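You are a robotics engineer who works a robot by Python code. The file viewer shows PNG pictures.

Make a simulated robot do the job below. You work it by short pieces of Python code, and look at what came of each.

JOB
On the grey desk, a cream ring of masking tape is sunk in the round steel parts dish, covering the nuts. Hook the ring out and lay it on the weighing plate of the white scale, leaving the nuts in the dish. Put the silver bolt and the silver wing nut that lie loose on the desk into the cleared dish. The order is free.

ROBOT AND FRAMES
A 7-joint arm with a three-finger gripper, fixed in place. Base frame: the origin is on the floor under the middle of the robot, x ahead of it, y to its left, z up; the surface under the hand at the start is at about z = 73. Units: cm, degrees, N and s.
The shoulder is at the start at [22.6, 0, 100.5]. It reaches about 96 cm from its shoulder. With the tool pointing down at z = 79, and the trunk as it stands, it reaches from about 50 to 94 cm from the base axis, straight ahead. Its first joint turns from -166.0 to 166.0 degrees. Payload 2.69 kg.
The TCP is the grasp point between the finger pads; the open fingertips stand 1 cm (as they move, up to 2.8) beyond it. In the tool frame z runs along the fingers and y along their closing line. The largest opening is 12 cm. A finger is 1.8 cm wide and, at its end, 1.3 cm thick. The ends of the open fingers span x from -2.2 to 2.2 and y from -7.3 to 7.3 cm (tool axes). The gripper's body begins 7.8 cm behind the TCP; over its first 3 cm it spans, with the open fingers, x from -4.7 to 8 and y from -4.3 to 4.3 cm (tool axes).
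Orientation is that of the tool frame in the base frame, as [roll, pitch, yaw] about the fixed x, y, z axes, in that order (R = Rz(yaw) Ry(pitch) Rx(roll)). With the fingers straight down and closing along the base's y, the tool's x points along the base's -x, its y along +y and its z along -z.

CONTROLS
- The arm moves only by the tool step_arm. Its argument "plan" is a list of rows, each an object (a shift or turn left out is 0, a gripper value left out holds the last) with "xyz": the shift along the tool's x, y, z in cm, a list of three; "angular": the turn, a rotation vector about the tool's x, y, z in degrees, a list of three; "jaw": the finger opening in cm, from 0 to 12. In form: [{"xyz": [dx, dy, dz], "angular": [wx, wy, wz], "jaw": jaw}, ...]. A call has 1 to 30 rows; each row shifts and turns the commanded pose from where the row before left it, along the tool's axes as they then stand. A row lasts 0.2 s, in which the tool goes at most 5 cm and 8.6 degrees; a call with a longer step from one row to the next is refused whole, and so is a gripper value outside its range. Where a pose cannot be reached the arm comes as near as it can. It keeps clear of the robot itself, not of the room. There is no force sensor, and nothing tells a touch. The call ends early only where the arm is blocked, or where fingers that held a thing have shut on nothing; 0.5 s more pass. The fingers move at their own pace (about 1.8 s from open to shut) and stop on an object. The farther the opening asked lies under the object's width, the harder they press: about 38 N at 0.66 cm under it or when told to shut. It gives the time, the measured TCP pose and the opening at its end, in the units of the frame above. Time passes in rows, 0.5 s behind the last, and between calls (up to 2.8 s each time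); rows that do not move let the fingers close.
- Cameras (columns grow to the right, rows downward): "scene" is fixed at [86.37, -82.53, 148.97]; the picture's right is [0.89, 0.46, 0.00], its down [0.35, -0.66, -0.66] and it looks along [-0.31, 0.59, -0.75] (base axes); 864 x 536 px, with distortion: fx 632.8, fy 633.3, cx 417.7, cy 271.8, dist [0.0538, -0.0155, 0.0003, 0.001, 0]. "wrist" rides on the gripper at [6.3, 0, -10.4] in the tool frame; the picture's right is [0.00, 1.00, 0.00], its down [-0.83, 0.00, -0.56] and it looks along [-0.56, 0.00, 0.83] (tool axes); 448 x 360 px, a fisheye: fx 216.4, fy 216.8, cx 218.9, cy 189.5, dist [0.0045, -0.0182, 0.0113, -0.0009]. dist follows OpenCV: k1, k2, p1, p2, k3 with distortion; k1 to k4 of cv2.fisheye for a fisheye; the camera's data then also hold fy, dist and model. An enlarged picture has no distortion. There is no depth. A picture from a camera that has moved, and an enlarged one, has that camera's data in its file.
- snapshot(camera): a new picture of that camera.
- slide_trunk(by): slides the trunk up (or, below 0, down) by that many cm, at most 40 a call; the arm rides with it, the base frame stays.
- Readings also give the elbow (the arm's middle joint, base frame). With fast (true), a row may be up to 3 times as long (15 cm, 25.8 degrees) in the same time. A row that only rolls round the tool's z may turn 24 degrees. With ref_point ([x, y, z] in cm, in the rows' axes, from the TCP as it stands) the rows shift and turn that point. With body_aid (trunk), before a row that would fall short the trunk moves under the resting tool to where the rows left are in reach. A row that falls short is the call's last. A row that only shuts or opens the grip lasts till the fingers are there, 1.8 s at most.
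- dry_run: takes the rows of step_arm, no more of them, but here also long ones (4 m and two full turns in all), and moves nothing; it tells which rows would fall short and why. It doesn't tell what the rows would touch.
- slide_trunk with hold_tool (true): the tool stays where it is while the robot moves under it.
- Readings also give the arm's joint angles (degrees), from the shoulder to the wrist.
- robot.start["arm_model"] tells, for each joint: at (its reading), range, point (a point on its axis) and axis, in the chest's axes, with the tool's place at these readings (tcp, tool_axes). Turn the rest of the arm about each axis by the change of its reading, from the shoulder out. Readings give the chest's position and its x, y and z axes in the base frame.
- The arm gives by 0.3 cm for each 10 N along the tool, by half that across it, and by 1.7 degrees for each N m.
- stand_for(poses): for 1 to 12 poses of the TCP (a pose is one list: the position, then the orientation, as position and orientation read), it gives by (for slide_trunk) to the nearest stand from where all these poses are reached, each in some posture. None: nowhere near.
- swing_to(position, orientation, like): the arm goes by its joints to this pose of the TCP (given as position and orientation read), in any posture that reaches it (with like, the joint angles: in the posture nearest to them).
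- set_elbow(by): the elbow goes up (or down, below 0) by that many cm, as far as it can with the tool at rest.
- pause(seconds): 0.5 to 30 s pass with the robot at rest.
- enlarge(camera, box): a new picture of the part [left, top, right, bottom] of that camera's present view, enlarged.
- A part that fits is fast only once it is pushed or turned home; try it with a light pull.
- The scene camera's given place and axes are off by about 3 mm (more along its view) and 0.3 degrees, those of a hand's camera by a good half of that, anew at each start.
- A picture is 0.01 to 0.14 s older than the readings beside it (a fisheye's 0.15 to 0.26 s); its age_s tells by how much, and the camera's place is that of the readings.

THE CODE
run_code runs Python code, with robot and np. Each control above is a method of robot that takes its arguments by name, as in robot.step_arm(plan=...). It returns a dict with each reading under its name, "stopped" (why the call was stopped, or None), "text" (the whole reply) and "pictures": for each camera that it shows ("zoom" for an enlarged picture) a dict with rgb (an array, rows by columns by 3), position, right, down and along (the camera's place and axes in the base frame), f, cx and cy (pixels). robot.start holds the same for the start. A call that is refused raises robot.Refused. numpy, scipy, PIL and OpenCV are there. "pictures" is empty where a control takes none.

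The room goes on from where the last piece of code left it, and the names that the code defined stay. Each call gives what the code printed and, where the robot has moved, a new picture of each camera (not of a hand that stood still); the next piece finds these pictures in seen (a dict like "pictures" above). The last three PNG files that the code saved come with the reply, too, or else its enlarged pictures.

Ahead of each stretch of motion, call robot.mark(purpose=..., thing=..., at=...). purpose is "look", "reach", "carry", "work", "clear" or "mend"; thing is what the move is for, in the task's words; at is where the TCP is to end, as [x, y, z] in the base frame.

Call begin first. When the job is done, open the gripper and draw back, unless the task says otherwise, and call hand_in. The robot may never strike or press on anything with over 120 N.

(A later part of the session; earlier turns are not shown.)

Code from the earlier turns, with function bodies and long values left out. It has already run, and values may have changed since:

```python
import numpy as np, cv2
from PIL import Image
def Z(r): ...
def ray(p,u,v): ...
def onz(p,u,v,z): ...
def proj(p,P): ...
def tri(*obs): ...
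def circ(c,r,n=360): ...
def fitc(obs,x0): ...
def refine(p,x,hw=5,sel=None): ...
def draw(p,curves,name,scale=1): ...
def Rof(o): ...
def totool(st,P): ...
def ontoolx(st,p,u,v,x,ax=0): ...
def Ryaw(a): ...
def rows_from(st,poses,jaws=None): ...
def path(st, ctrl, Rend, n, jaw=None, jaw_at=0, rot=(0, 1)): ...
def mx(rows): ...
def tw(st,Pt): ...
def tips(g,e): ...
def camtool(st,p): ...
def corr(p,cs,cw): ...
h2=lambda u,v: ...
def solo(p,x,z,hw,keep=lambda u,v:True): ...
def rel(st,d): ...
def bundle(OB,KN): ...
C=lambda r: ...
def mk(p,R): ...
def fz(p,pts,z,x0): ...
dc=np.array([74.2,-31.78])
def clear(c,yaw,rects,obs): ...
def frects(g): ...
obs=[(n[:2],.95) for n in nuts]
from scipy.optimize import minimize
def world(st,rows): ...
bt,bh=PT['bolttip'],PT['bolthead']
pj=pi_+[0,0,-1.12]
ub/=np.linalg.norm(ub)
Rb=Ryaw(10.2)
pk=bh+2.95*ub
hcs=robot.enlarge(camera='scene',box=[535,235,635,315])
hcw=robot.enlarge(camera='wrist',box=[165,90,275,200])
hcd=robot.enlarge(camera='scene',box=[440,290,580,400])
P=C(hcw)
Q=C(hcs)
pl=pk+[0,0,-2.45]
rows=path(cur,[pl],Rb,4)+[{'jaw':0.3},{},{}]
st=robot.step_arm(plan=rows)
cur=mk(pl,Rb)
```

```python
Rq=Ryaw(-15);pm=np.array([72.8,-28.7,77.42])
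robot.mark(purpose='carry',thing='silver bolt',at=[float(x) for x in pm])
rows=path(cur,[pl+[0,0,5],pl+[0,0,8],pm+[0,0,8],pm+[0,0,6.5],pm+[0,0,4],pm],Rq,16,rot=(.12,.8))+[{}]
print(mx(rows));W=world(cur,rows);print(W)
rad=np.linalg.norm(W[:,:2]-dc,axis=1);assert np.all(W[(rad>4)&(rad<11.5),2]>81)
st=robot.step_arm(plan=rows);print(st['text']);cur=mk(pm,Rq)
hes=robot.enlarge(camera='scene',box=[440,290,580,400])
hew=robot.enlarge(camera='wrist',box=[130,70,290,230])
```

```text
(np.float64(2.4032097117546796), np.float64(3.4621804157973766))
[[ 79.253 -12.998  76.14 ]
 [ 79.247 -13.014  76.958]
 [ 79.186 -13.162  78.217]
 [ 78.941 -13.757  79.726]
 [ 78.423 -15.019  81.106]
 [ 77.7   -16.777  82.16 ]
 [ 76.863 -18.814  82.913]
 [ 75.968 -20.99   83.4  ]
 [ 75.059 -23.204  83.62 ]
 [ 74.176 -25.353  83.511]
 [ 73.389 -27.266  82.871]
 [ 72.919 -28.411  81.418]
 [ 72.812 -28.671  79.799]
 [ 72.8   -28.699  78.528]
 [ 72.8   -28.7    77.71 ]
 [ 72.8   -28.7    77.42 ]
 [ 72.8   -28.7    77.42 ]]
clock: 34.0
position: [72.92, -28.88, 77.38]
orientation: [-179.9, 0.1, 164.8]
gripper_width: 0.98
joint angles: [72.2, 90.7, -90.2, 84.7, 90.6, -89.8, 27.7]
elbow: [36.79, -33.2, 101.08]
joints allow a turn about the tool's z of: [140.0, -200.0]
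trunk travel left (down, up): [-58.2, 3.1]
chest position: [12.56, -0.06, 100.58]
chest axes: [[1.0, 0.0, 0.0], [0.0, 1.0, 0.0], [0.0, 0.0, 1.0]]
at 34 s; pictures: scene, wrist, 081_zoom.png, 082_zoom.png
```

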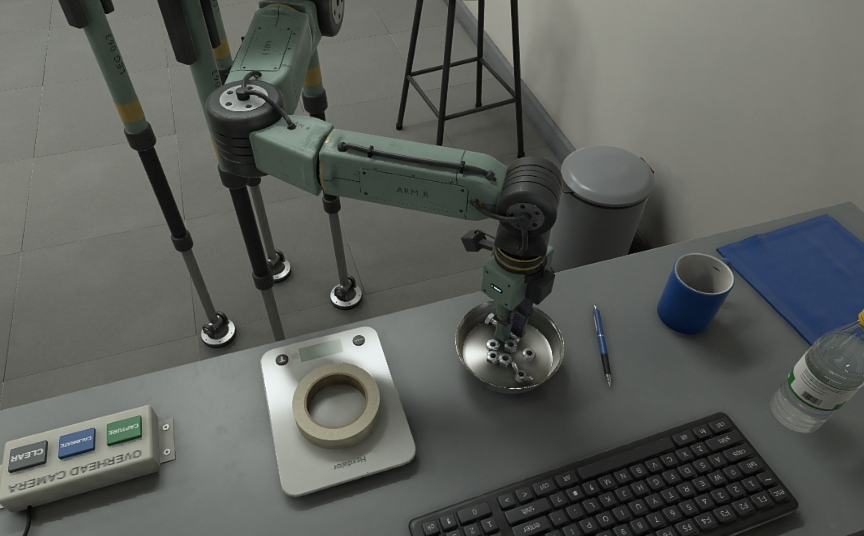

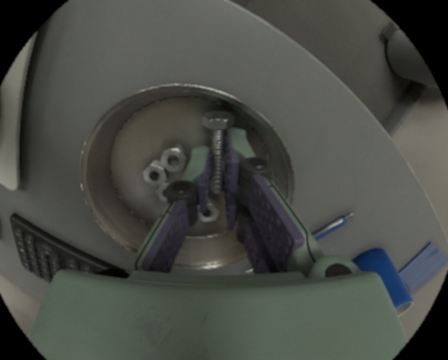

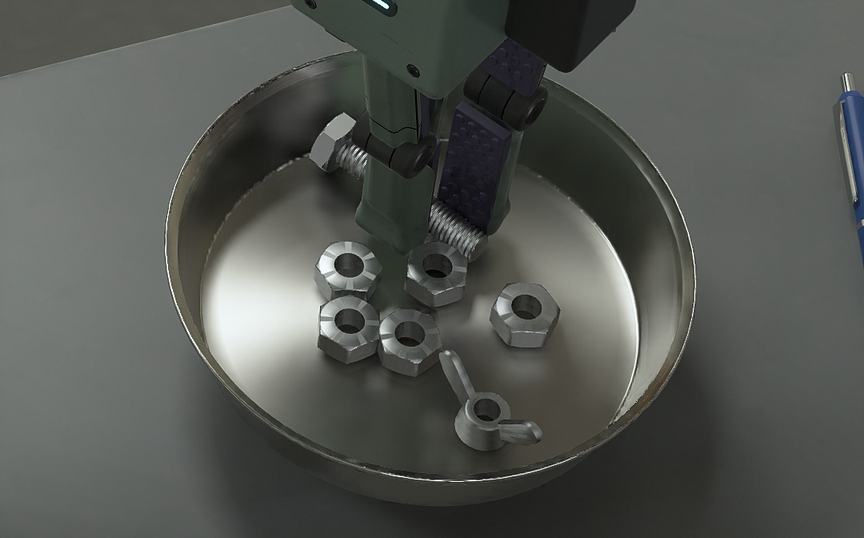

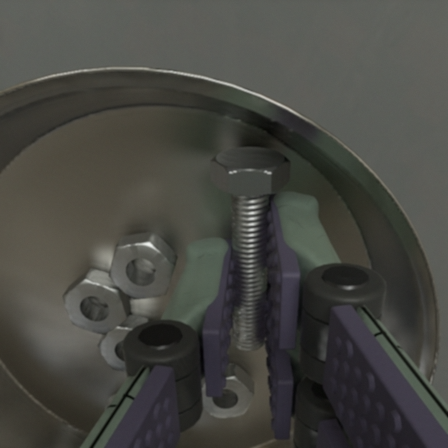

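```python
pn=np.array([70.5,-26.5,97.0])
robot.mark(purpose='clear',thing='silver bolt',at=[float(x) for x in pn])
rows=[{'jaw':1.75},{},{}]+path(cur,[pm+[0,0,6],pm+[0,0,11],pn],Rq,11,jaw=12,jaw_at=4)+[{}]
print(mx(rows));print(world(cur,rows)[:9])
st=robot.step_arm(plan=rows);print(st['text']);cur=mk(pn,Rq)
e1=robot.enlarge(camera='scene',box=[440,290,580,400])
e2=robot.enlarge(camera='scene',box=[240,310,440,510])
```

```text
(np.float64(2.7158374015379794), np.float64(6.3611093629270335e-15))
[[ 72.8   -28.7    77.42 ]
 [ 72.8   -28.7    77.42 ]
 [ 72.8   -28.7    77.42 ]
 [ 72.8   -28.7    77.885]
 [ 72.798 -28.698  79.161]
 [ 72.779 -28.68   81.067]
 [ 72.707 -28.611  83.421]
 [ 72.532 -28.443  86.035]
 [ 72.224 -28.149  88.717]]
clock: 37.3
position: [70.43, -26.57, 96.98]
orientation: [-179.9, 0.0, 164.8]
gripper_width: 12.0
joint angles: [72.7, 105.0, -76.4, 83.8, 103.9, -104.7, 29.9]
elbow: [36.3, -32.12, 110.53]
joints allow a turn about the tool's z of: [140.0, -200.0]
trunk travel left (down, up): [-58.2, 3.1]
chest position: [12.62, 0.05, 100.45]
chest axes: [[1.0, 0.0, 0.0], [0.0, 1.0, 0.0], [0.0, 0.0, 1.0]]
at 37 s; pictures: scene, wrist, 085_zoom.png, 086_zoom.png
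```

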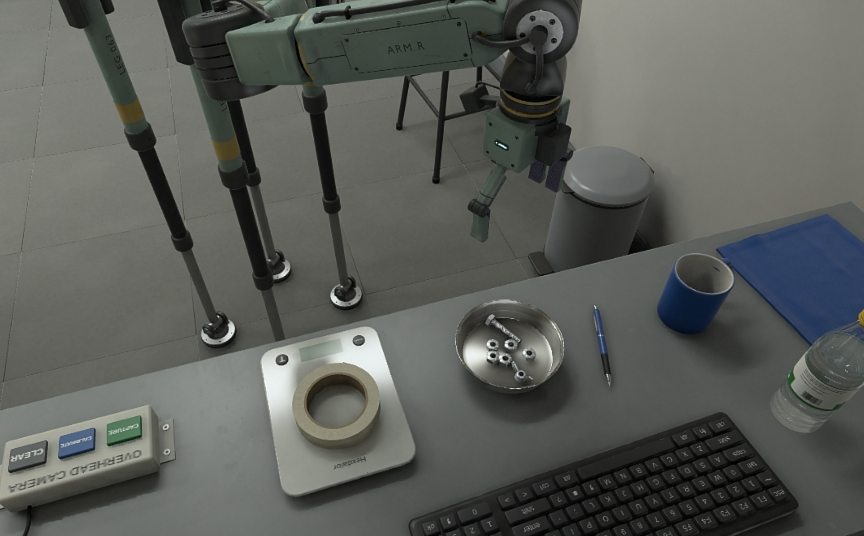

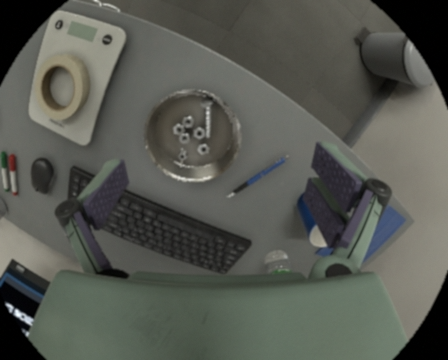

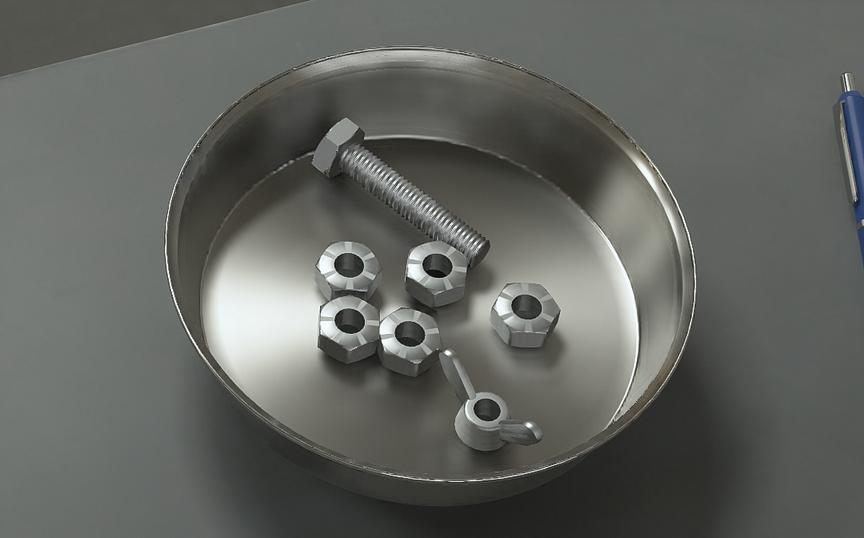

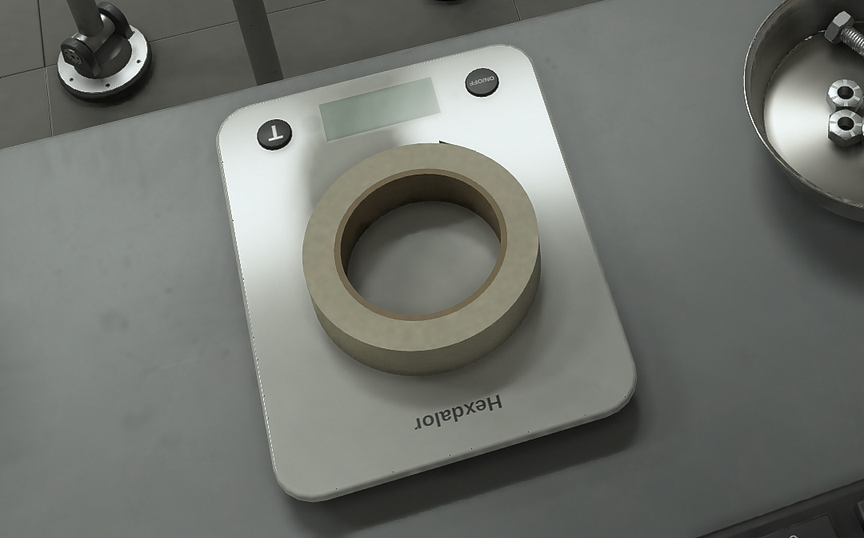

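Request:
hand_in()

```text
Handed in.
```

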